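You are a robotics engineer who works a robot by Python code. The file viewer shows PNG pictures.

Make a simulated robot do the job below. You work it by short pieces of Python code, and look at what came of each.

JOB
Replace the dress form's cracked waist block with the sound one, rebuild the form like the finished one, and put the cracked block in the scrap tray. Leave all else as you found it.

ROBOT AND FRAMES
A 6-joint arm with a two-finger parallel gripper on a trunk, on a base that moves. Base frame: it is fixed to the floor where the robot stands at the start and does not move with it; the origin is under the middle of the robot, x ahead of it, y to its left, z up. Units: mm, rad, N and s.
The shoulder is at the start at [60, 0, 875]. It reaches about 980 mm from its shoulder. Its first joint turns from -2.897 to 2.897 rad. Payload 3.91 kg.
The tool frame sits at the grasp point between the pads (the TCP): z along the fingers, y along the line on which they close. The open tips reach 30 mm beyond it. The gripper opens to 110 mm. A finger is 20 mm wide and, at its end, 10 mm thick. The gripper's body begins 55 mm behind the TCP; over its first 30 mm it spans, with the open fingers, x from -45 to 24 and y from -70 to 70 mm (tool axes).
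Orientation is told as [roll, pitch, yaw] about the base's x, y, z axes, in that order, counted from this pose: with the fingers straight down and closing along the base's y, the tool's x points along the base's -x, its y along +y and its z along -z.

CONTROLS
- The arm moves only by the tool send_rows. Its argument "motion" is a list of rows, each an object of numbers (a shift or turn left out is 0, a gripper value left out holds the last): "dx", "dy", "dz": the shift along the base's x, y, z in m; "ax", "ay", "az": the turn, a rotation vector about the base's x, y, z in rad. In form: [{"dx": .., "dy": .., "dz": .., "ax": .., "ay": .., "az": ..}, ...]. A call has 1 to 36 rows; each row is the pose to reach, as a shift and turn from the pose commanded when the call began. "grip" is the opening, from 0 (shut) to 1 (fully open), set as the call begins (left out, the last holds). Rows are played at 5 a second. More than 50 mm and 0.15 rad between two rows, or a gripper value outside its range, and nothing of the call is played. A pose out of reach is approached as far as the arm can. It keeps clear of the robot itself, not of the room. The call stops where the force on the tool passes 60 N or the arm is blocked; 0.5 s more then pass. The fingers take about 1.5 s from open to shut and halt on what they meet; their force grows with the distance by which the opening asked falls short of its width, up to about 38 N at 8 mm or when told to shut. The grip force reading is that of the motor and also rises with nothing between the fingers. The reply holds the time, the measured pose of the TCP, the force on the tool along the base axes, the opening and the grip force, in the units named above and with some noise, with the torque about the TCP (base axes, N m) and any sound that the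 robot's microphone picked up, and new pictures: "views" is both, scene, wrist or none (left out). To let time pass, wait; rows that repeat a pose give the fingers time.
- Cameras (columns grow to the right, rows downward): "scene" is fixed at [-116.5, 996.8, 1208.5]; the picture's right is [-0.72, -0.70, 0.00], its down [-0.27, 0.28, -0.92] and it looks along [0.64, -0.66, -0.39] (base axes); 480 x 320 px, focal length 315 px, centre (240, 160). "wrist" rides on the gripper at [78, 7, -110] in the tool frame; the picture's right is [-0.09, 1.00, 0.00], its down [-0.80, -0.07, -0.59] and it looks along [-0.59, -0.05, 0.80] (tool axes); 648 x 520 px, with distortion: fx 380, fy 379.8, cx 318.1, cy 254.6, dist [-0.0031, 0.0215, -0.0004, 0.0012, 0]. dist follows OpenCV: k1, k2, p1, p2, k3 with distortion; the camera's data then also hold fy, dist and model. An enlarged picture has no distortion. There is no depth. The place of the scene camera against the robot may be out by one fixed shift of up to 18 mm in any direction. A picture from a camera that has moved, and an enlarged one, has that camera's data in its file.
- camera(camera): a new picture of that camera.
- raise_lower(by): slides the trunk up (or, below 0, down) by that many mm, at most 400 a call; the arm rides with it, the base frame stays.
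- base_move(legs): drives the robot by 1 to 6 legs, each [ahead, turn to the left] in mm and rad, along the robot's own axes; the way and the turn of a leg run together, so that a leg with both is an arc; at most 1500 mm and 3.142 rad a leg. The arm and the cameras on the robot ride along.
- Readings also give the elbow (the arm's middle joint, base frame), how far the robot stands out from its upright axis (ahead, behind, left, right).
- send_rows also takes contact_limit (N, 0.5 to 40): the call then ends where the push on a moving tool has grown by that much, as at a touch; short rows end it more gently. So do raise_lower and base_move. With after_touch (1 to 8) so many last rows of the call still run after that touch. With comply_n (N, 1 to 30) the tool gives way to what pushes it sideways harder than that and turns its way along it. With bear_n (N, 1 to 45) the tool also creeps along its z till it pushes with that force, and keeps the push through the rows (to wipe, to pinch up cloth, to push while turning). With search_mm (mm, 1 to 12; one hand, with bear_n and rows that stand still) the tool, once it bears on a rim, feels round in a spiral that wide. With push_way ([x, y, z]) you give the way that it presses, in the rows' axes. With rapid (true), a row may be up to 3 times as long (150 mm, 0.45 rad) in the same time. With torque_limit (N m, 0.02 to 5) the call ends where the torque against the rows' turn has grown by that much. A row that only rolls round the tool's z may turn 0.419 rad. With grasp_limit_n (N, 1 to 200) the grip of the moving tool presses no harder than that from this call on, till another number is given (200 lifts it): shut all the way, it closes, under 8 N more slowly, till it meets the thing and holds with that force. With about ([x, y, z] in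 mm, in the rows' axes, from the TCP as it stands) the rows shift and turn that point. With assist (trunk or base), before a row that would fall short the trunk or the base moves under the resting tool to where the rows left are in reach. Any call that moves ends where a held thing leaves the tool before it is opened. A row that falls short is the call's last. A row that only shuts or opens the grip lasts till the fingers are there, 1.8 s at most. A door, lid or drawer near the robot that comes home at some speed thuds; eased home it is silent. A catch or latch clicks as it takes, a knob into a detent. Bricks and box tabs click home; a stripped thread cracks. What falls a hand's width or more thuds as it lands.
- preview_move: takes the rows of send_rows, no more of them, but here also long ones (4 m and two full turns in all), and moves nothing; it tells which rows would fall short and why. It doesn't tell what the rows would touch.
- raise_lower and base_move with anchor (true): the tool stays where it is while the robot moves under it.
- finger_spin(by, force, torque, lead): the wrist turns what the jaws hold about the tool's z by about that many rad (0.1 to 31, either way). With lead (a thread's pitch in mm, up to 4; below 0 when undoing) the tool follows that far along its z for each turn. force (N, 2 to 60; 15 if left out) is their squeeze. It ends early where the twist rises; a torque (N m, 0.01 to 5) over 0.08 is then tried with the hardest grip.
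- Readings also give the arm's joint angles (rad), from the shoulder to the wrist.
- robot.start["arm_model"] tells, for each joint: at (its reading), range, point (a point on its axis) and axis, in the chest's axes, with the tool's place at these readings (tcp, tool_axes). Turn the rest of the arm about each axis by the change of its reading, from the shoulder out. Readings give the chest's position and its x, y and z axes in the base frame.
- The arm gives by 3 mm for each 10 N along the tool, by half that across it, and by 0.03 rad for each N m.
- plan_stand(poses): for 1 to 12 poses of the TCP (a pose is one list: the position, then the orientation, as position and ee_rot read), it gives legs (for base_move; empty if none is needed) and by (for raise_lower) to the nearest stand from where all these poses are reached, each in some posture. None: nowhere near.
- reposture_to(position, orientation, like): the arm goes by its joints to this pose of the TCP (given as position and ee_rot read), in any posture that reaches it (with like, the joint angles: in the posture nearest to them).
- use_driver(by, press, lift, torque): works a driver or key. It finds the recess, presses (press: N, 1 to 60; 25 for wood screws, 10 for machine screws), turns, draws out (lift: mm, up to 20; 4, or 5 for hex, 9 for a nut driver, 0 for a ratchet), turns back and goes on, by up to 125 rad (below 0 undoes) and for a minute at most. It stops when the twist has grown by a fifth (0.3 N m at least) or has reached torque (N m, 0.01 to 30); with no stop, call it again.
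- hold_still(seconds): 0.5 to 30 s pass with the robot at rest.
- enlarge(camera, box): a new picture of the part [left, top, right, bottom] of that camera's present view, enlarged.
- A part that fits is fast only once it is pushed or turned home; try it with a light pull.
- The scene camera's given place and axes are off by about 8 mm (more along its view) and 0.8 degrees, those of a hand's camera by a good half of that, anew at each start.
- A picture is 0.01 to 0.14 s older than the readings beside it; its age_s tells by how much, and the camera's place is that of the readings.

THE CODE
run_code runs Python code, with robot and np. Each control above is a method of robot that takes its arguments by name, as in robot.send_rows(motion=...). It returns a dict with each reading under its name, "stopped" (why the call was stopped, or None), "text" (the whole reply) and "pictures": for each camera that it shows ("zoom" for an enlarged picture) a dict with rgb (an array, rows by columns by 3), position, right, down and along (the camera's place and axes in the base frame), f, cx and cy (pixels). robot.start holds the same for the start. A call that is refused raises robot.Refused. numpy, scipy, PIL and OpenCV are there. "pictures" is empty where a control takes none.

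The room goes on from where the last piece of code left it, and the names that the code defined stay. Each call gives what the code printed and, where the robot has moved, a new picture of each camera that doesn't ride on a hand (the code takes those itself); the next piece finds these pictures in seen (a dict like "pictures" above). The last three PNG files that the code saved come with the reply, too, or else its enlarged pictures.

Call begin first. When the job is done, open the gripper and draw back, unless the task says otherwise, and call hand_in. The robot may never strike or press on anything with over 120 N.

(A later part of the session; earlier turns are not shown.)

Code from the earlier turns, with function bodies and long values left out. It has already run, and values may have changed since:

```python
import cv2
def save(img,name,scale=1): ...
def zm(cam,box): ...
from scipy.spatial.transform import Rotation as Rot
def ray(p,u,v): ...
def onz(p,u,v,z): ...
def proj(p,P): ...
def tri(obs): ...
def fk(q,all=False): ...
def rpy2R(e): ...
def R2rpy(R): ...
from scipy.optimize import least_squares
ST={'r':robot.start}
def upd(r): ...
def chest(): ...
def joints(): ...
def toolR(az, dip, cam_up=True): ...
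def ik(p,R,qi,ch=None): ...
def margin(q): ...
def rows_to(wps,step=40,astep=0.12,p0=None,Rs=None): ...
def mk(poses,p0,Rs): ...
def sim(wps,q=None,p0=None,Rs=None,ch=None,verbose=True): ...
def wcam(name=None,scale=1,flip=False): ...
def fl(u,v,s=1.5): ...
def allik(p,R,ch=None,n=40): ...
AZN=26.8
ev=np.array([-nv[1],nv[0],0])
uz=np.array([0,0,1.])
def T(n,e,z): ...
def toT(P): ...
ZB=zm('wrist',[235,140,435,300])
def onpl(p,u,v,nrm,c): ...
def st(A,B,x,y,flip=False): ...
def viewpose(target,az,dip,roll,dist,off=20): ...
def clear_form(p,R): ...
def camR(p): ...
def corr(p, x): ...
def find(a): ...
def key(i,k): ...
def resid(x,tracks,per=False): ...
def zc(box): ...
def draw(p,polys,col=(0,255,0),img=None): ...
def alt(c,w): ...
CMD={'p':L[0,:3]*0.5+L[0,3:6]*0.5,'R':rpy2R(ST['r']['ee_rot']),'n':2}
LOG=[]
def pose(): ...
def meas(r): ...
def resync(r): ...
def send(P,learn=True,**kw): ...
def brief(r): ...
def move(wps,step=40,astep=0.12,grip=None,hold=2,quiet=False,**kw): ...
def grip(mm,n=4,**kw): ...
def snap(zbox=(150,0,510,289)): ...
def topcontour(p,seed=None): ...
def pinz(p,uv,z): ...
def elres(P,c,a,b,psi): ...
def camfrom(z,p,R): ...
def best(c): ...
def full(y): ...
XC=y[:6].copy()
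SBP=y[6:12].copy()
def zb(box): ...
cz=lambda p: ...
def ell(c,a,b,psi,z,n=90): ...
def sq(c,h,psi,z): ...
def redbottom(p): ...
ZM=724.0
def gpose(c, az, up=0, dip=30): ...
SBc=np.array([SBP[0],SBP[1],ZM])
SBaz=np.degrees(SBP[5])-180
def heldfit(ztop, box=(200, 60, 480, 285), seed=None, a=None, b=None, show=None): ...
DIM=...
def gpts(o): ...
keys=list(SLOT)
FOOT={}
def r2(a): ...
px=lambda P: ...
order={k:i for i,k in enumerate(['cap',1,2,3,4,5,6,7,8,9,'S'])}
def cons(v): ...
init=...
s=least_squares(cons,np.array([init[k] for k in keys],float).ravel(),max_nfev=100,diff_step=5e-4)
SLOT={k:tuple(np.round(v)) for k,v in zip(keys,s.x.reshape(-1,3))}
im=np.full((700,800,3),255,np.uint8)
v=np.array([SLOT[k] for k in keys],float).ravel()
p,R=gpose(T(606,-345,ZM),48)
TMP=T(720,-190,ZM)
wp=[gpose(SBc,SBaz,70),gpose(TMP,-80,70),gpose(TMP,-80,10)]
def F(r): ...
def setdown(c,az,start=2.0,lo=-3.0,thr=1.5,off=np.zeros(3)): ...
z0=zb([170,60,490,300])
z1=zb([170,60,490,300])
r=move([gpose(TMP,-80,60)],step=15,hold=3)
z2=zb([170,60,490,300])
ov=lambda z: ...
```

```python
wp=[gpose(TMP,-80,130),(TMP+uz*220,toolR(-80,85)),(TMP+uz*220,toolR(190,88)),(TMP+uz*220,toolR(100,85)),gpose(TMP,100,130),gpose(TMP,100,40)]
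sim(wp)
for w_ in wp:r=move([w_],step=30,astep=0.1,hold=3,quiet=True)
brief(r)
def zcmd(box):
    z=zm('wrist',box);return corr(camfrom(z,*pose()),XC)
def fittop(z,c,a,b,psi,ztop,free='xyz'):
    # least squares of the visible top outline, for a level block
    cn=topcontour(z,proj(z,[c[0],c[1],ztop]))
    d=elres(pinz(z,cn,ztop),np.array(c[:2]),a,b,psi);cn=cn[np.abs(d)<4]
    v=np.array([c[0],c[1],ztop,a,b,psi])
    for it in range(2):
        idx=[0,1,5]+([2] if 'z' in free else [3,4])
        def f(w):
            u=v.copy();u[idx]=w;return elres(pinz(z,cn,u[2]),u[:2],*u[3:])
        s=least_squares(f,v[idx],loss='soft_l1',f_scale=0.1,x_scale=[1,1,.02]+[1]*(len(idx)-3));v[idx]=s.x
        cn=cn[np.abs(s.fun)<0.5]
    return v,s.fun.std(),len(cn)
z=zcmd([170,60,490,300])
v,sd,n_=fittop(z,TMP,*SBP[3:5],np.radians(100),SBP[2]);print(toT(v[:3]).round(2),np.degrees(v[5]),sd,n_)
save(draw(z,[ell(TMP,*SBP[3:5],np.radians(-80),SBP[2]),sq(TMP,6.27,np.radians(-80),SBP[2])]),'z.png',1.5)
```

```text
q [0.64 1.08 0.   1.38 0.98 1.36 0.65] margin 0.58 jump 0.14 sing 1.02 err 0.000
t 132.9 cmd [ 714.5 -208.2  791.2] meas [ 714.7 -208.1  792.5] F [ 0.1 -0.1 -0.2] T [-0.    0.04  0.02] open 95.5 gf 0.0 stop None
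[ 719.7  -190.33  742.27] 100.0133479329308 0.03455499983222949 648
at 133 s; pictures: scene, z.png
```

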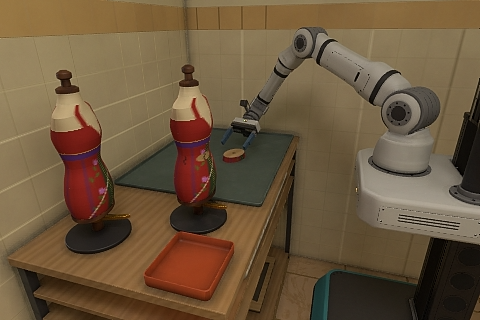

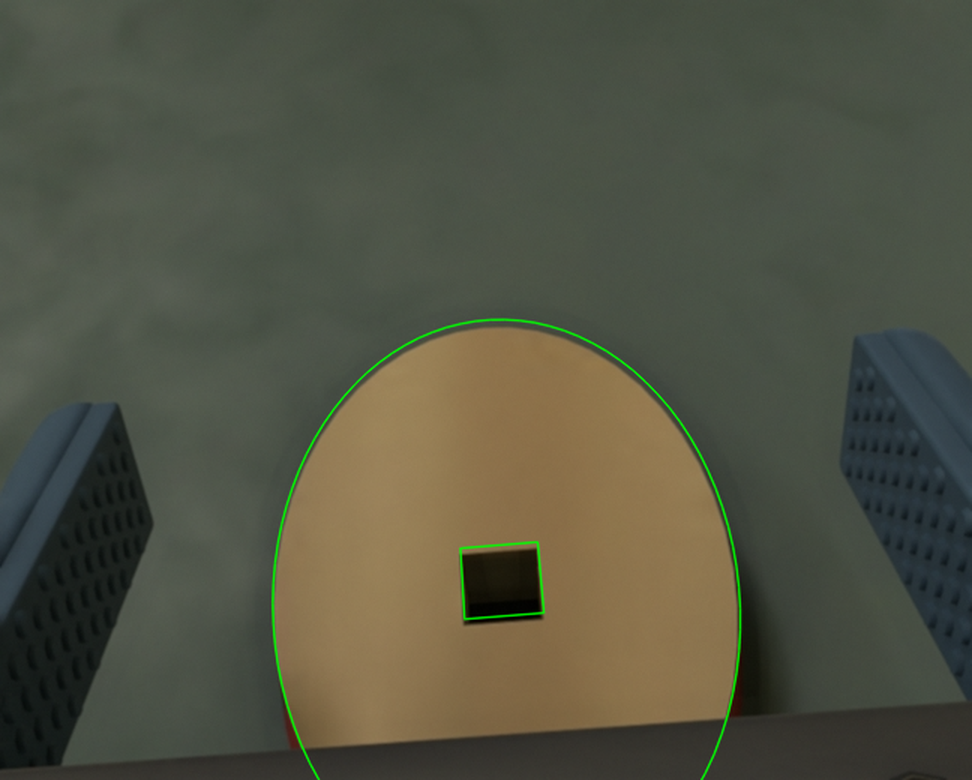

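```python
ZM=723.4;TMP[2]=ZM
r=move([gpose(TMP,100,0)],step=5,hold=3,contact_limit=4)
r=grip(0,8,grasp_limit_n=20);brief(r)
r=move([gpose(TMP,100,60)],step=10,hold=3)
z=zcmd([170,60,490,300]);v,sd,n_=fittop(z,TMP,*SBP[3:5],np.radians(100),ZM+60+20);print((toT(v[:3])-toT(TMP)).round(2),np.degrees(v[5]),sd,n_)
def slotc(k): return T(SLOT[k][0],SLOT[k][1],ZM),SLOT[k][2]
c,az=slotc('S')
wp=[gpose(c,az,60),gpose(c,az,10)];sim(wp)
r=move(wp,step=20,astep=0.06,hold=3)
h=setdown(c,az)
r=grip(95,6);brief(r)
r=move([gpose(c,az,50)],step=15,hold=3)
z=zcmd([170,60,490,300]);v,sd,n_=fittop(z,c,*SBP[3:5],np.radians(az),ZM+20);print((toT(v[:3])-toT(c)).round(2),np.degrees(v[5]),sd,n_)
r=move([gpose(c,az,130)],step=25,hold=3)
wcam('w.png');
```

```text
t 135.5 cmd [ 714.5 -208.2  750.6] meas [ 715.3 -207.8  751.5] F [ 0.1  0.  -0.1] T [ 0.03  0.01 -0.04] open 95.5 gf 0.0 stop None
t 138.1 cmd [ 714.5 -208.2  750.6] meas [ 715.7 -207.8  750.5] F [ 0.1 -0.  -0. ] T [-0.02  0.01  0.  ] open 78.8 gf 17.9 stop None
t 140.0 cmd [ 714.5 -208.2  810.6] meas [ 714.7 -207.9  811.4] F [ 0.2  0.2 -0.1] T [-0.01 -0.02 -0.02] open 78.8 gf 18.7 stop None
[ 0.03  0.64 80.39] 100.51639737640203 0.14262023404959137 728
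q [0.63 1.34 0.   0.88 1.52 0.68 1.16] margin 0.67 jump 0.09 sing 0.68 err 0.000
t 145.1 cmd [ 906.3 -393.4  760.6] meas [ 906.9 -393.5  760.6] F [ 0.3 -0.2 -0.7] T [ 0.03 -0.03 -0.05] open 78.8 gf 18.2 stop None
f0 [ 0.3 -0.2 -0.7] [(1.5, 0.0), (1.0, 0.3), (0.5, 0.1), (0.0, -0.1), (-0.5, 0.7), (-1.0, 1.8)]
t 153.7 cmd [ 906.3 -393.4  749.6] meas [ 906.2 -393.8  749.6] F [0.  0.2 0.1] T [ 0.05 -0.03  0.03] open 94.5 gf 0.0 stop None
t 155.2 cmd [ 906.3 -393.4  800.6] meas [ 906.8 -394.3  800.8] F [0.  0.2 0.1] T [-0.01  0.    0.01] open 94.5 gf 0.1 stop None
[-0.38  0.48 19.8 ] 36.90099783017313 0.03892143307212956 608
t 156.7 cmd [ 906.3 -393.4  880.6] meas [ 906.9 -393.8  881.9] F [0.4 0.1 0.5] T [-0.01 -0.    0.01] open 94.5 gf 0.0 stop None
at 157 s; pictures: scene, w.png
```

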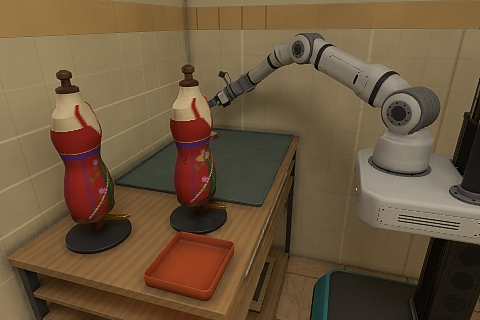

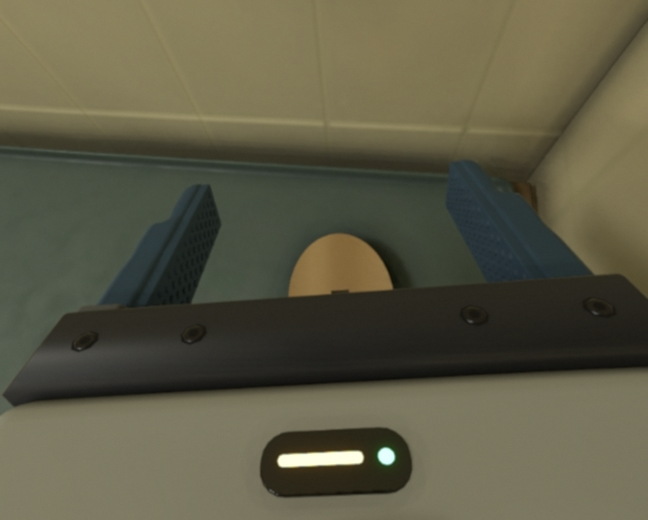

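```python
FA=T(683,246,0);FAZ=116.8
wp=[gpose(T(780,-150,ZM),80,250),gpose(T(690,60,1100),FAZ,40)]
sim(wp);r=move(wp,step=35,astep=0.1,hold=3,grip=60/110)
CV=[]
for v in [(FA+uz*1095,FAZ,10,0,230),(FA+uz*1095,85,25,0,230),(FA+uz*1095,145,30,0,230),(FA+uz*1095,FAZ,55,0,240)]:
    pp,RR=viewpose(*v);q,mm,jump,sing,err=sim([(pp,RR)],verbose=False)
    tips=[pp+RR@np.array([x,y_,30]) for x in(-10,10) for y_ in(-40,-30,30,40)]
    print(toT(pp).round(),round(mm,2),round(sing,2),round(err,3),min(np.linalg.norm(t-(FA+uz*1125)) for t in tips).round(),min(t[2] for t in tips).round())
```

```text
q [0.25 0.4  0.   1.51 1.   1.6  1.15] margin 0.40 jump 0.11 sing 0.76 err 0.000
t 160.8 cmd [ 690.    41.  1167.2] meas [ 691.1   42.1 1168.9] F [-0.   0.7  0.8] T [-0.01 -0.04 -0.02] open 59.7 gf 0.1 stop None
[ 676.  142. 1114.] 0.44 1.55 0.0 77.0 1099.0
[ 627.  168. 1140.] 0.42 0.86 0.0 69.0 1119.0
[ 720.  162. 1149.] 0.15 1.65 0.0 67.0 1125.0
[ 676.  183. 1192.] 0.48 1.38 0.0 65.0 1162.0
at 161 s; pictures: scene
```

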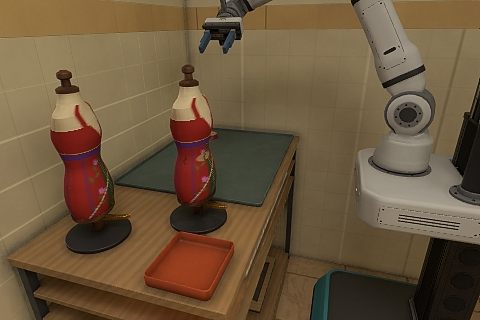

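```python
def zat(P,w=120,cmd=True):
    f=corr(camfrom(dict(f=380.,fy=379.8,cx=318.1,cy=254.6),*pose()),XC);u,v=proj(f,P);h=w*520/648
    u=np.clip(u,w/2,648-w/2);v=np.clip(v,h/2,520-h/2)
    return zcmd([int(u-w/2),int(v-h/2),int(u-w/2)+w,int(v-h/2)+int(round(h))])
for v in [(FA+uz*1095,FAZ,10,0,230),(FA+uz*1095,85,25,0,230),(FA+uz*1095,145,30,0,230),(FA+uz*1095,FAZ,55,0,240)]:
    r=move([viewpose(*v)],step=20,astep=0.08,hold=4,grip=1.0)
    CV.append(zat(FA+uz*1098,160))
capm=lambda c,dz=0:[ell(c,r_,r_,0,z_+dz) for r_,z_ in [(23.3,1088),(23.3,1095),(15.2,1122),(15.2,1129)]]
save(np.vstack([np.hstack([draw(z,capm(FA)) for z in CV[:2]]),np.hstack([draw(z,capm(FA)) for z in CV[2:]])]),'z.png')
```

```text
t 163.0 cmd [ 676.   141.6 1114.1] meas [ 677.7  141.8 1116.1] F [0.2 0.3 0.1] T [-0.01 -0.    0.02] open 109.8 gf 0.0 stop None
t 165.5 cmd [ 626.5  168.2 1140.5] meas [ 627.7  168.1 1140.1] F [ 0.1 -0.   0.1] T [-0.02  0.02  0.  ] open 109.8 gf 0.1 stop None
t 169.2 cmd [ 720.1  162.  1148.6] meas [ 720.6  162.1 1150.1] F [0.1 0.3 0.3] T [0.01 0.   0.02] open 109.8 gf 0.0 stop None
t 171.9 cmd [ 676.   183.1 1192. ] meas [ 676.5  183.2 1192.5] F [-0.   0.3 -0.1] T [-0.01 -0.   -0.04] open 109.8 gf 0.1 stop None
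at 172 s; pictures: scene, z.png
```

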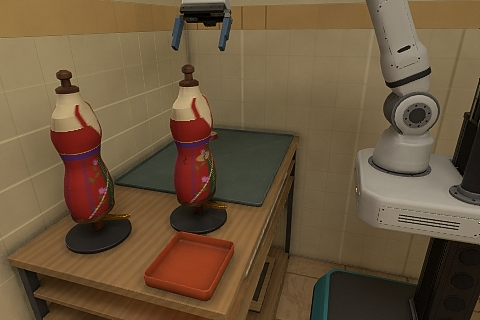

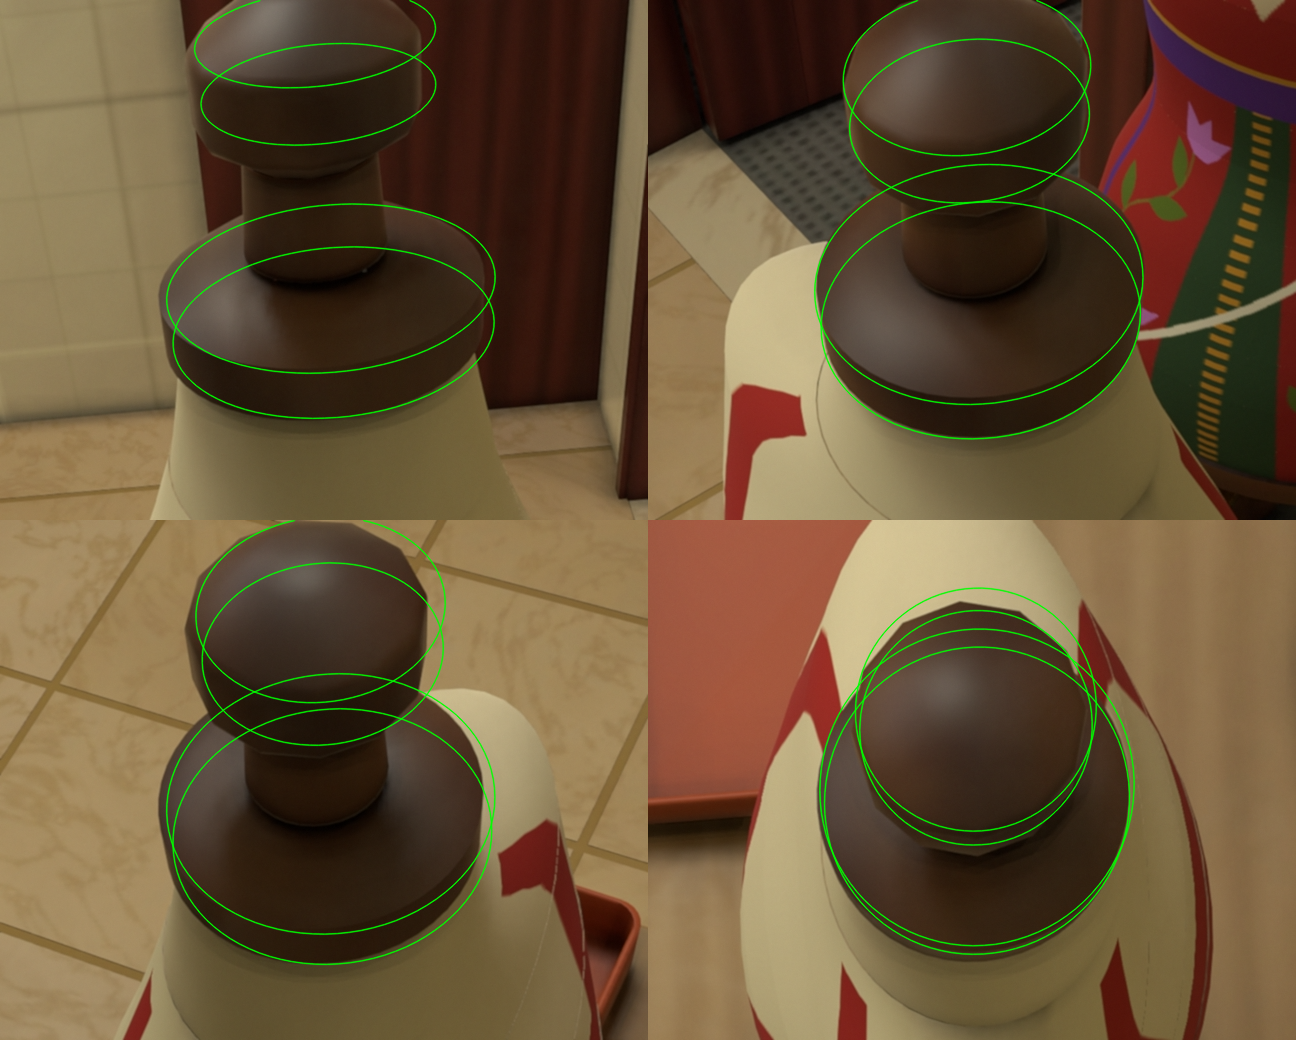

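```python
FA=T(682.1,245,0)
CAPC=FA+4*ev+uz*1104.5
r=move([gpose(CAPC-25*ev,FAZ,45)],step=20,astep=0.08,hold=3,grip=50/110)
r=move([gpose(CAPC,FAZ,0)],step=6,hold=4,contact_limit=3)
z0=zat(FA+uz*1115,240)
r=grip(0,10,grasp_limit_n=12);brief(r)
z1=zat(FA+uz*1115,240)
save(np.hstack([draw(z0,capm(FA,-1)),z1['rgb']]),'z.png')
save(zm('scene',[158,45,248,105])['rgb'],'s.png',1.5)
```

```text
t 174.2 cmd [ 682.1  205.  1176.7] meas [ 682.8  204.9 1177. ] F [-0.1 -0.1  0. ] T [-0.01 -0.    0.02] open 59.7 gf 0.1 stop None
t 177.3 cmd [ 682.1  230.  1131.7] meas [ 682.3  230.4 1131.9] F [ 0.2  0.1 -0.1] T [-0.06 -0.    0.01] open 50.6 gf 0.0 stop None
t 181.1 cmd [ 682.1  230.  1131.7] meas [ 683.1  231.  1132.2] F [-0.  -0.   0.6] T [0.02 0.04 0.03] open 28.8 gf 10.5 stop None
at 181 s; pictures: scene, z.png, s.png
```

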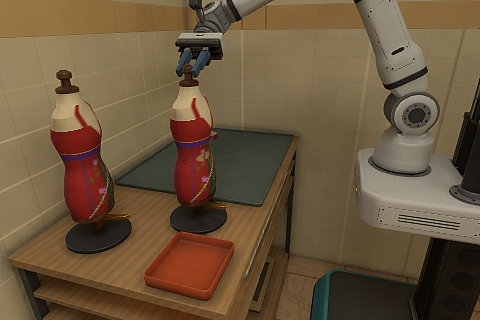

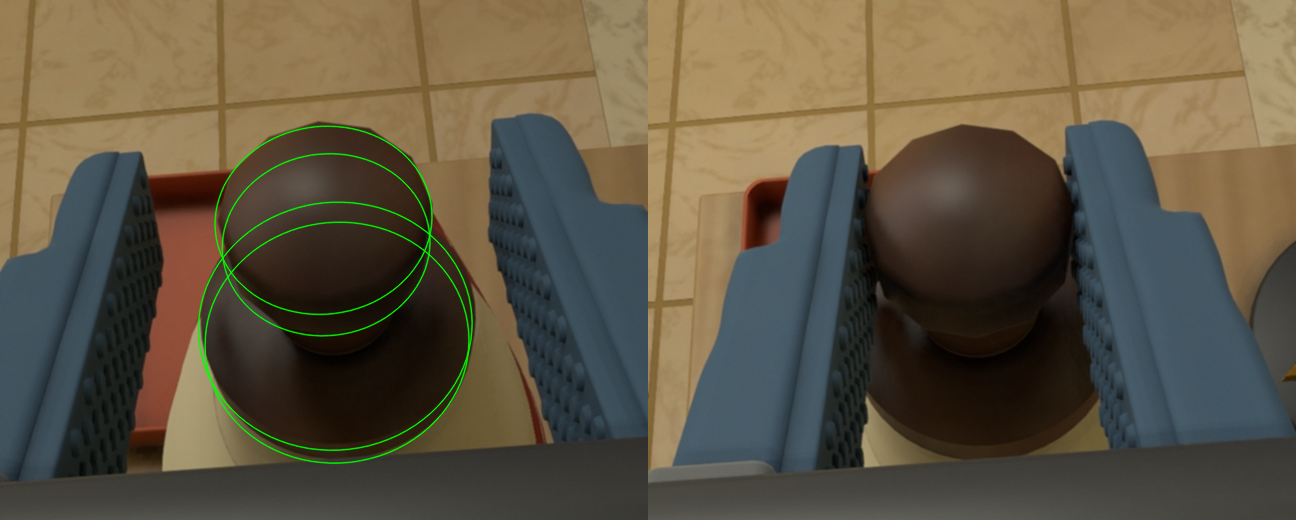

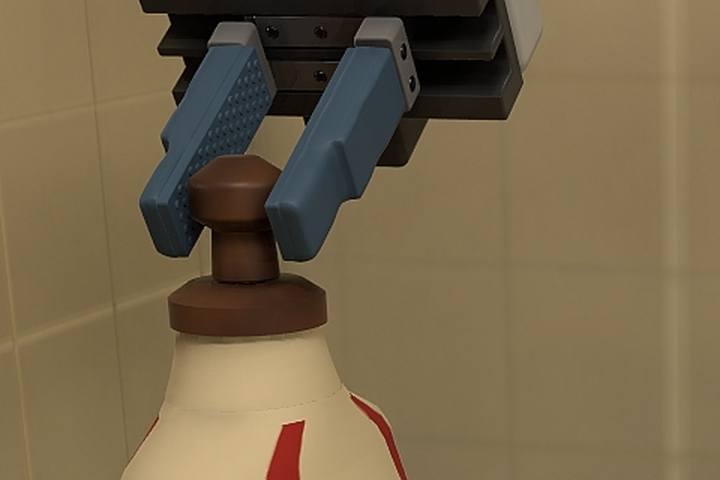

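```python
r=grip(0,4,grasp_limit_n=20);brief(r)
ims=[]
for h in (1,2,4,8,14,22,32):
    r=send([gpose(CAPC,FAZ,h)]*5,learn=False,contact_limit=5);print(h,F(r).round(1),r['opening'])
    if r['stopped'] or F(r)[2]<-4:break
    if h in(4,14,32): ims.append(zm('scene',[158,45,218,105])['rgb'])
save(np.hstack(ims),'s.png')
```

```text
t 182.0 cmd [ 682.1  230.  1131.7] meas [ 683.   231.  1132.2] F [1.9 0.8 1.5] T [ 0.02 -0.   -0.04] open 28.6 gf 18.2 stop None
RESYNC stopped in row 4: the force on the tool changed by as much as was asked; the commanded pose now lies on the row's line, as far along as the tool got [ 0.4  1.4 -0.4]
1 [ 0.3  0.2 -2.3] 28.6
Traceback (most recent call last):
  File "code43", line 8, in <module>
    save(np.hstack(ims),'s.png')
         ~~~~~~~~~^^^^^
ValueError: need at least one array to concatenate
at 183 s; pictures: scene
```

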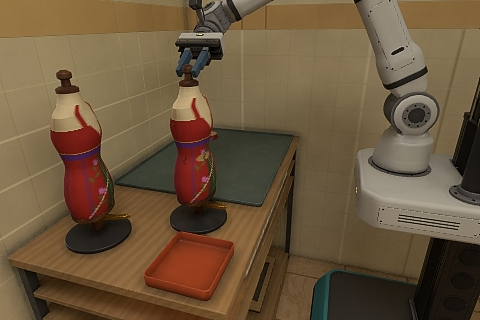

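```python
def send(P,learn=True,**kw):
    p0,Rs=pose()
    kw.setdefault('views','wrist')
    r=upd(robot.send_rows(motion=mk(P,p0,Rs),**kw))
    moved=np.linalg.norm(P[-1][0]-p0)>0.5
    pm,Rm=meas(r)
    if r['stopped'] and "row's line" in r['stopped']:
        best_=None;pa,Ra=p0,Rs
        for pb,Rb in P:
            d=pb-pa;L_=np.linalg.norm(d)
            if L_>1e-6:
                t=np.clip((pm-pa)@d/L_**2,0,1);x=pa+t*d;e=np.linalg.norm(x-pm)
                if best_ is None or e<best_[0]:best_=(e,x,Rot.from_rotvec(t*Rot.from_matrix(Rb@Ra.T).as_rotvec()).as_matrix()@Ra,d/L_)
            pa,Ra=pb,Rb
        if best_: CMD['p'],CMD['R'],CMD['u'],CMD['nu']=best_[1],best_[2],best_[3],1
        print('STOP',r['stopped'][:70])
    elif r['stopped'] or np.linalg.norm(pm-P[-1][0])>6:
        resync(r);print('RESYNC',r['stopped'],(pm-P[-1][0]).round(1))
    else:
        CMD['p'],CMD['R']=np.array(P[-1][0],float),P[-1][1]
        dp=pm-CMD['p'];dr=Rot.from_matrix(CMD['R'].T@Rm).as_rotvec()
        LOG.append(np.r_[toT(CMD['p']),toT(dp),dr*1000])
        if learn and moved and np.linalg.norm(r['force'])<2.5:
            if CMD['n']<16:
                CMD['n']+=1;k=1/CMD['n']
                CMD['p']=CMD['p']+k*dp;CMD['R']=CMD['R']@Rot.from_rotvec(k*dr).as_matrix()
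            elif CMD.get('nu',99)<8:
                CMD['nu']+=1;CMD['p']=CMD['p']+CMD['u']*(dp@CMD['u']-ZB*CMD['u'][2])/CMD['nu']
    return r
ZB=0.5
CMD['p'],CMD['R']=gpose(CAPC,FAZ,0.5);CMD['n']=16;CMD['u']=uz;CMD['nu']=1
ims=[zm('scene',[168,55,208,95])['rgb']]
for h in (1,1.5,2,2.5,3,4,5):
    r=send([gpose(CAPC,FAZ,h)]*5,learn=False);print(h,F(r).round(1),r['opening'],toT(meas(r)[0]).round(1),[l for l in r['text'].split('\n') if 'soun' in l])
    if r['stopped'] or F(r)[2]<-9:break
ims.append(zm('scene',[168,55,208,95])['rgb'])
save(np.hstack(ims),'s.png',1.5)
```

```text
1 [ 1.7  0.1 -0. ] 28.6 [ 683.1  231.1 1132.3] []
1.5 [ 1.6 -0.4 -3.6] 28.6 [ 683.2  230.9 1132.5] []
2 [ 1.2 -0.8 -4.1] 28.6 [ 683.2  230.9 1132.5] []
2.5 [ 0.2 -1.4 -7.3] 28.6 [ 682.7  230.8 1131.7] []
3 [-0.  -1.8 -8.3] 28.6 [ 682.7  230.8 1131.6] []
4 [ -0.7  -2.4 -11.7] 28.6 [ 683.4  231.  1132.4] []
at 190 s; pictures: scene, s.png
```

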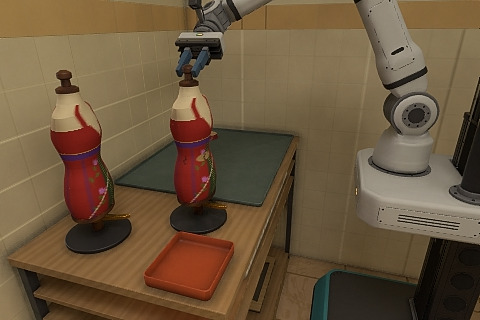

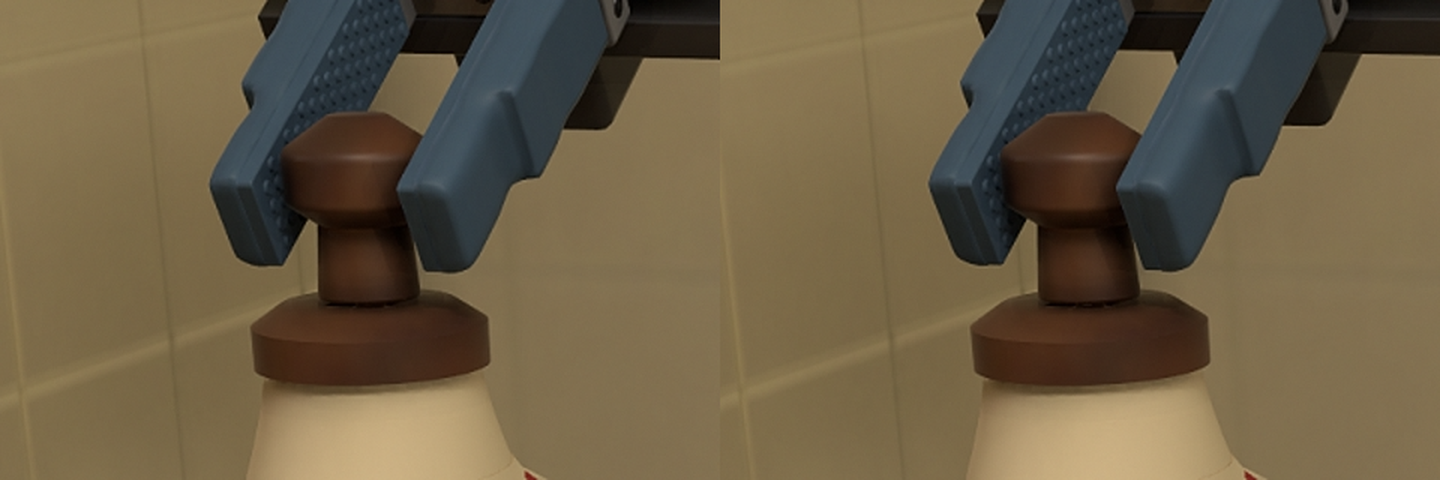

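```python
def cappose(daz,h):
    az=FAZ+daz;f=np.array([np.cos(np.radians(az)),np.sin(np.radians(az)),0])
    return gpose(FA+4*f+uz*1104.5,az,h)
r=send([cappose(0,2),cappose(0,1)]+[cappose(0,0.7)]*4,learn=False);brief(r)
base0=zm('scene',[160,185,240,238])['rgb']
ims=[zm('scene',[168,55,208,95])['rgb']]
for d in (0.5,1,2,3,5,8,12):
    r=send([cappose(d,0.7)]*5,learn=False);print(d,F(r).round(1),toT(r['wrist_torque']).round(2),r['opening'],[l for l in r['text'].split('\n') if 'soun' in l])
    if r['stopped'] or abs(r['wrist_torque'][2])>0.3:break
ims.append(zm('scene',[168,55,208,95])['rgb'])
save(np.vstack([np.hstack(ims),np.hstack([base0,zm('scene',[160,185,240,238])['rgb']])]),'s.png',1.3)
```

```text
t 191.2 cmd [ 682.1  230.  1132.4] meas [ 682.4  230.3 1132.5] F [-0.8 -0.8  0.1] T [-0.03  0.03  0.  ] open 28.6 gf 17.5 stop None
0.5 [1.5 0.3 0.2] [-0.01 -0.03 -0.14] 28.6 []
1 [3.7 1.2 0.2] [-0.02 -0.01 -0.23] 28.6 []
2 [ 3.2  0.6 -0.4] [-0.06 -0.03 -0.18] 28.3 []
3 [ 1.1 -0.3 -0.4] [-0.   -0.01 -0.13] 28.3 []
5 [ 2.5 -0.2 -2.2] [-0.12  0.   -0.17] 28.3 []
8 [ 2.9 -0.4 -0.3] [-0.04  0.01 -0.19] 28.3 []
12 [ 3.3 -0.9 -0.2] [-0.04 -0.04 -0.2 ] 28.3 []
at 199 s; pictures: scene, s.png
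```

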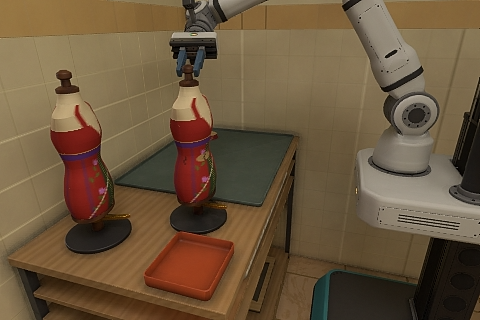

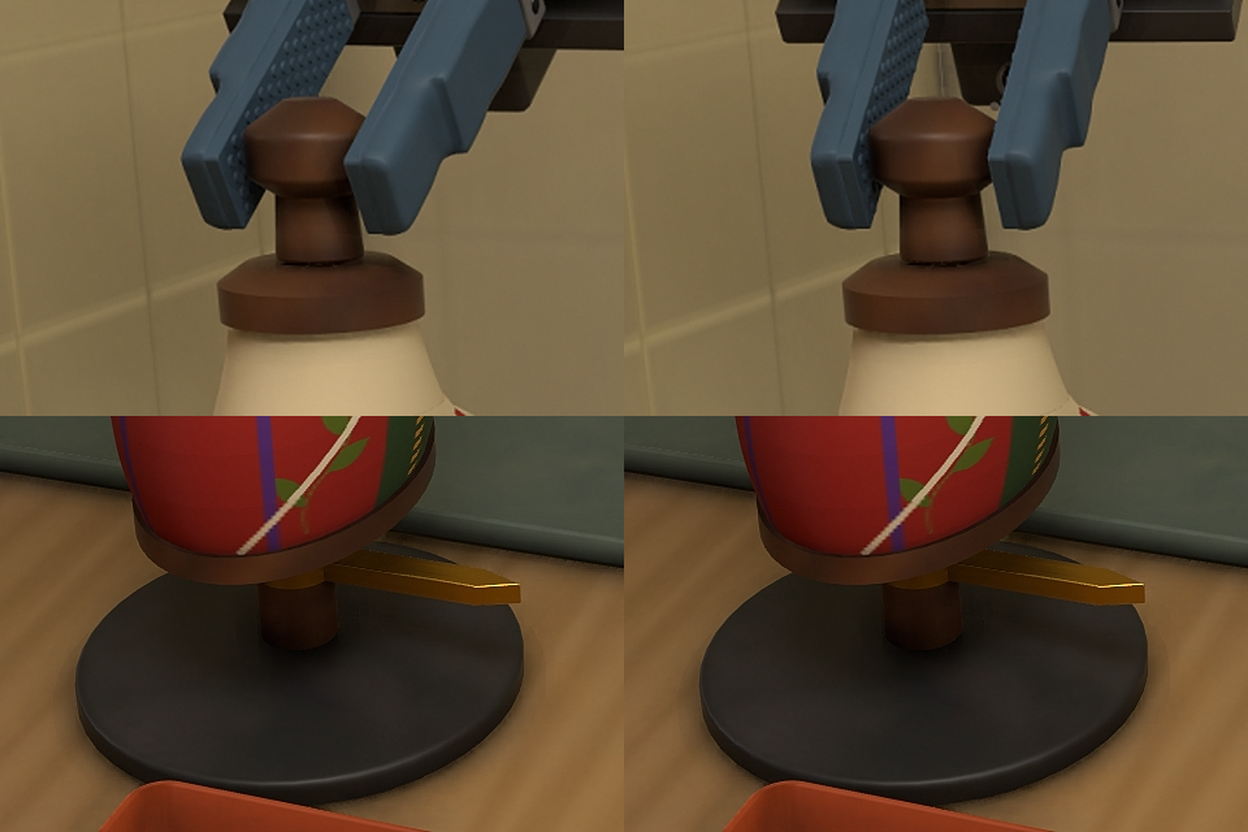

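```python
z2=zat(FA+uz*1115,240)
def br(im,g=0.6): return (255*(im/255.)**g).astype(np.uint8)
save(np.hstack([br(z1['rgb']),br(z2['rgb'])]),'z.png',1.3)
a=zm('scene',[175,60,205,90])['rgb'];b=zm('scene',[50,66,84,98])['rgb']
save(np.hstack([br(a),br(b)]),'s.png',1.5)
```

```text
at 199 s; pictures: z.png, s.png
```

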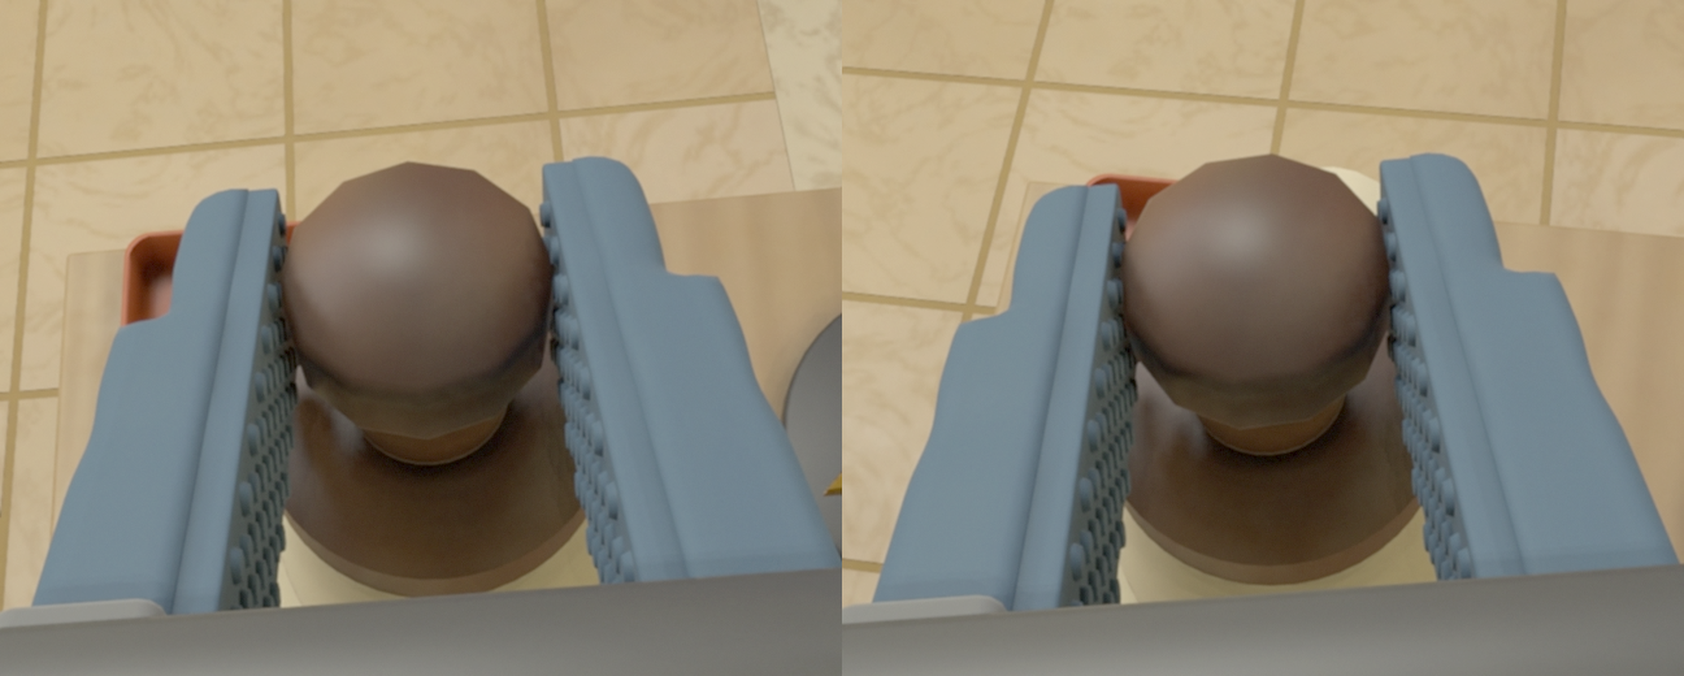

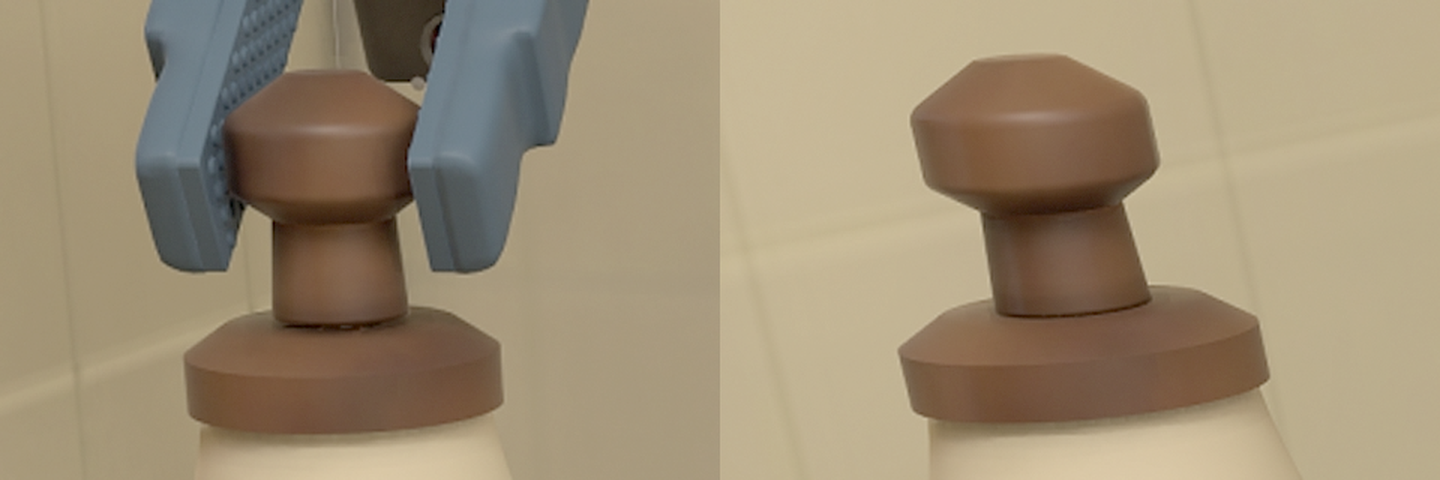

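```python
r=grip(55,6);brief(r)
wp=[cappose(12,55),(FA+uz*1200,toolR(150,70)),(FA+uz*1190,toolR(150,90))]
sim(wp+[(FA+uz*1137,toolR(150,90))])
r=move(wp,step=15,astep=0.08,hold=4)
print(ST['r']['text'])
kn=lambda c,dz=0:[ell(c,r_,r_,0,z_+dz) for r_,z_ in [(23.3,1094),(15.0,1119),(15.0,1128)]]
z=zat(FA+uz*1115,200);save(br(draw(z,kn(FA))),'z.png',1.3)
```

```text
t 202.0 cmd [ 685.2  230.3 1132.4] meas [ 685.2  231.2 1131.8] F [ 0.3 -0.3 -0.4] T [0.02 0.04 0.01] open 55.3 gf 0.1 stop None
q [-0.44  0.45  0.    1.23 -0.    1.45  1.43] margin 0.30 jump 0.11 sing 1.45 err 0.000
t 206.6 cmd [ 682.1  245.  1189.5] meas [ 681.5  246.7 1189.6] F [-0.  0.  0.] T [-0.01 -0.   -0.01] open 55.3 gf 0.0 stop None
time_s: 206.6
position: [497.6, 527.2, 1190.3]
ee_rot: [-0.005, 0.003, -0.526]
force: [-0.3, -0.5, 0.2]
mean force: [-0.04, 0.03, 0.01]
wrist_torque: [-0.01, -0.01, -0.01]
opening: 55.3
grip_force: 0.0
joint angles: [-0.442, 0.466, 0.0, 1.066, 0.002, 1.613, 1.435]
elbow: [271.6, 234.8, 1342.7]
joints allow a turn about the tool's z of: [1.571, -4.363]
trunk travel left (down, up): [-429.0, 181.0]
robot x, y, heading: [86.1, 38.3, 0.467]
stands out: [646.0, 260.0, 344.0, 263.0]
chest position: [87.4, 41.4, 1004.1]
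chest axes: [[0.8931, 0.4499, -0.0001], [-0.4499, 0.8931, 0.0], [0.0001, 0.0001, 1.0]]
at 207 s; pictures: scene, z.png
```

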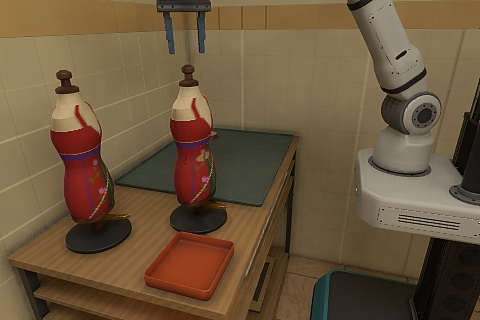

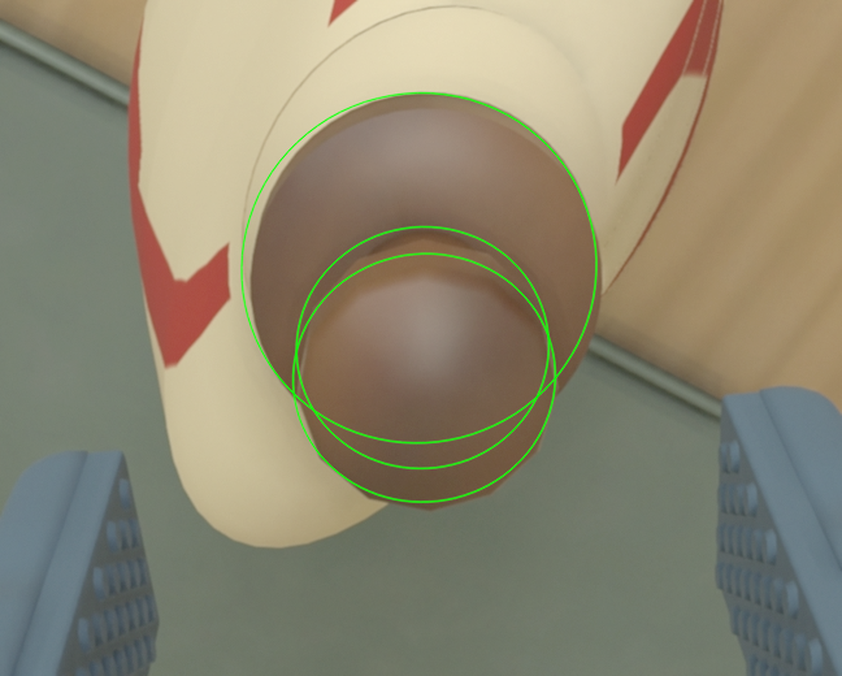

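```python
KA=FA.copy()
def kpose(az,h=0): return KA+uz*(1136+h),toolR(az,90)
r=move([(KA+uz*1175,toolR(135,90)),kpose(135)],step=8,astep=0.08,hold=4,contact_limit=4)
zk0=zat(FA+uz*1120,160)
r=grip(0,8,grasp_limit_n=200);brief(r)
zk1=zat(FA+uz*1120,160)
save(np.hstack([br(draw(zk0,kn(FA))),br(zk1['rgb'])]),'z.png')
```

```text
t 209.9 cmd [ 682.1  245.  1136.3] meas [ 681.8  244.8 1137.3] F [ 0.  -0.1 -0.1] T [0. 0. 0.] open 55.3 gf 0.0 stop None
t 212.3 cmd [ 682.1  245.  1136.3] meas [ 682.4  245.  1137. ] F [1.9 0.8 0.7] T [ 0.02 -0.08 -0.03] open 28.0 gf 38.0 stop None
at 212 s; pictures: scene, z.png
```

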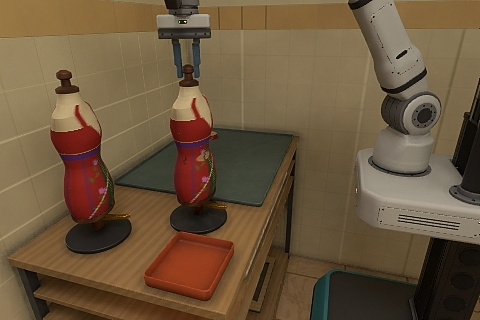

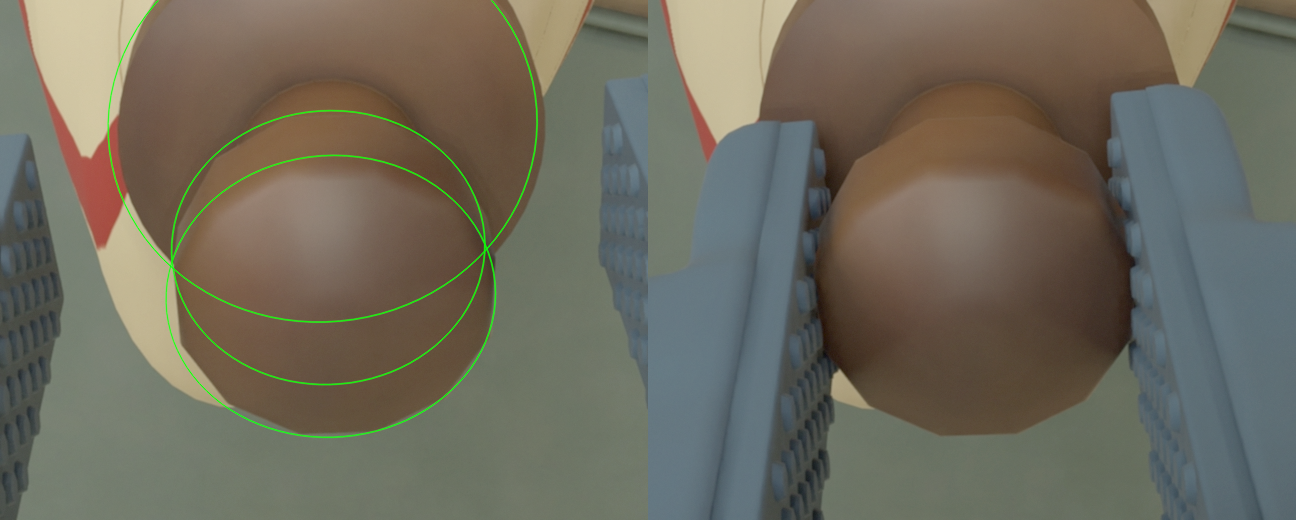

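```python
KA=T(682.8,245.25,0)
r=send([kpose(135,0.3)]*5,learn=False);brief(r)
base0=zm('scene',[160,185,240,238])['rgb']
for d in (0.5,1,1.5,2,3,4,6,9,13,18):
    r=send([kpose(135+d,0.3)]*4,learn=False);print(d,F(r).round(1),toT(r['wrist_torque']).round(2),r['opening'],[l for l in r['text'].split('\n') if 'soun' in l])
    if r['stopped'] or abs(r['wrist_torque'][2])>0.5:break
zk2=zat(FA+uz*1120,160)
save(np.hstack([br(zk1['rgb']),br(zk2['rgb'])]),'z.png')
save(np.hstack([base0,zm('scene',[160,185,240,238])['rgb']]),'s.png',1.3)
```

```text
t 213.4 cmd [ 682.8  245.2 1136.3] meas [ 682.5  245.  1137. ] F [-0.1  0.2  0.9] T [ 0.01  0.02 -0.03] open 28.0 gf 38.2 stop None
0.5 [ 0.3 -2.2  0.5] [-0.04 -0.04 -0.21] 28.0 []
1 [-0.8 -0.7  0.6] [-0.   -0.02 -0.28] 28.0 []
1.5 [-0.5 -0.2  0.5] [ 0.01 -0.02 -0.27] 28.0 []
2 [-0.5 -0.2  0.4] [-0.03 -0.02 -0.36] 28.0 []
3 [ 0.3 -2.9  0.5] [-0.05  0.03 -0.3 ] 28.0 []
4 [ 0.4 -3.1  0.5] [-0.03 -0.01 -0.34] 28.0 []
6 [ 2.8 -2.1  0.5] [-0.08 -0.   -0.33] 28.0 []
9 [ 0.3 -2.9  0.6] [-0.01 -0.02 -0.28] 28.0 []
13 [ 0.3 -3.2  0.5] [-0.03  0.01 -0.25] 28.0 []
18 [ 0.5 -3.3  0.8] [-0.06 -0.01 -0.14] 28.0 []
at 222 s; pictures: scene, z.png, s.png
```

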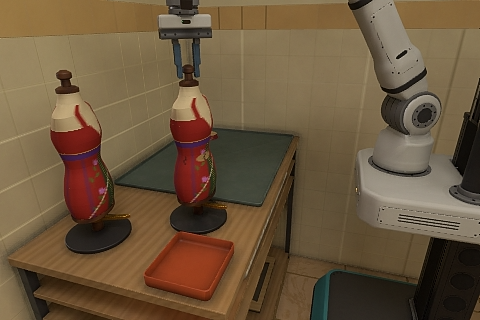

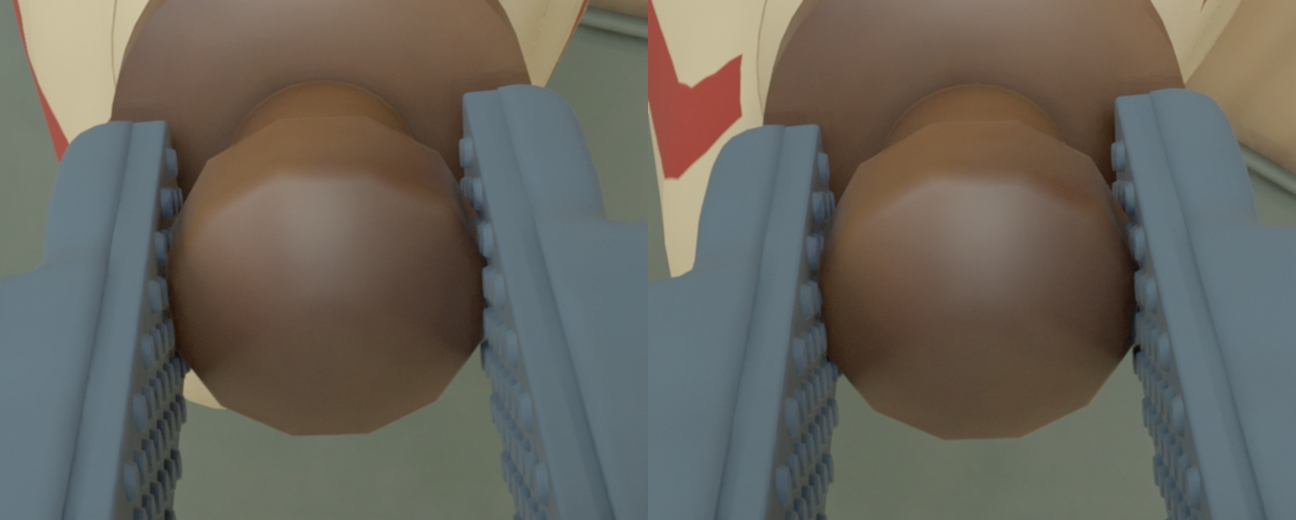

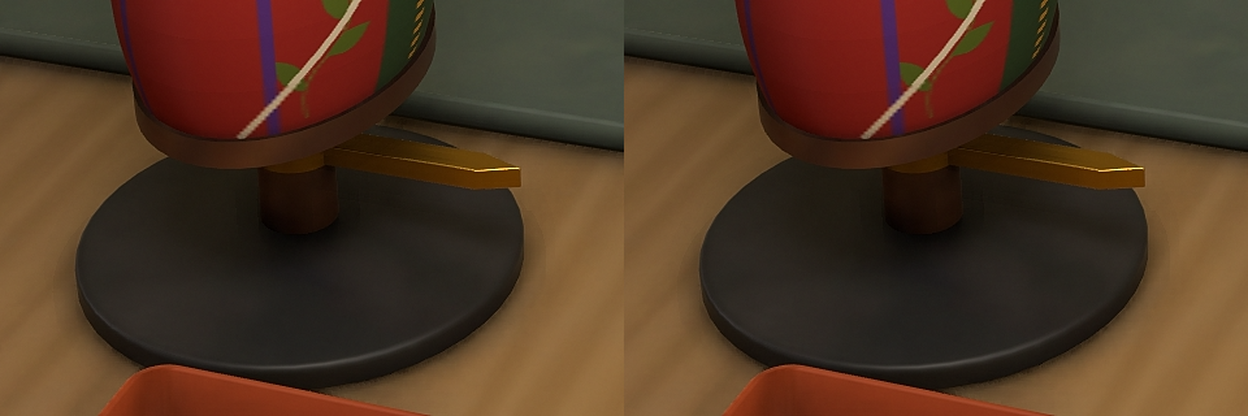

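```python
KN={'az':153.,'h':0.3,'turn':18.}
def kturn(daz,pitch,n=1,tgt=0.0):
    a0,h0=KN['az'],KN['h'];m=max(1,int(np.ceil(abs(daz)/8)))
    P=[kpose(a0+daz*k/m,h0+pitch*daz/360*k/m) for k in range(1,m+1)]
    r=send(P+[P[-1]]*3,learn=False)
    KN['az']+=daz;KN['h']+=pitch*daz/360;KN['turn']+=daz
    print('turn',KN['turn'],'h %.2f'%KN['h'],F(r).round(1),toT(r['wrist_torque']).round(2),r['opening'],toT(meas(r)[0]).round(1),'q7',r['joint angles'][6],r['stopped'],[l for l in r['text'].split('\n') if 'soun' in l])
    return r
for k in range(7):
    r=kturn(30,1.5)
    f=F(r)
    if r['stopped'] or np.abs(f).max()>8 or abs(r['wrist_torque'][2])>0.4:break
    KN['h']+=np.clip(f[2]*0.15,-.5,.5)
save(br(zm('scene',[168,55,208,95])['rgb']),'s.png',1.5)
```

```text
turn 48.0 h 0.42 [ 1.  -3.4  0.5] [ 0.   -0.01 -0.05] 28.0 [ 681.9  246.  1137.3] q7 0.859 None []
turn 78.0 h 0.62 [ 0.7 -3.3  0.6] [ 0.04  0.   -0.05] 28.0 [ 681.6  245.4 1137.6] q7 0.339 None []
turn 108.0 h 0.83 [-0.2 -0.8  0.8] [0.   0.01 0.02] 28.0 [ 681.9  244.7 1137.9] q7 -0.188 None []
turn 138.0 h 1.07 [-0.2  0.2  0.6] [ 0.02 -0.01 -0.01] 28.0 [ 681.7  244.9 1137.6] q7 -0.712 None []
turn 168.0 h 1.28 [-0.6 -0.4  0.7] [-0.    0.01 -0.01] 28.0 [ 682.6  244.4 1137.7] q7 -1.234 None []
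turn 198.0 h 1.51 [-0.8 -0.4  0.4] [ 0.02 -0.01  0.03] 28.0 [ 682.3  244.8 1137.2] q7 -1.759 None []
turn 228.0 h 1.69 [-0.6 -0.  -0.1] [ 0.04  0.03 -0.02] 28.0 [ 681.6  244.6 1138. ] q7 -2.29 None []
at 233 s; pictures: scene, s.png
```

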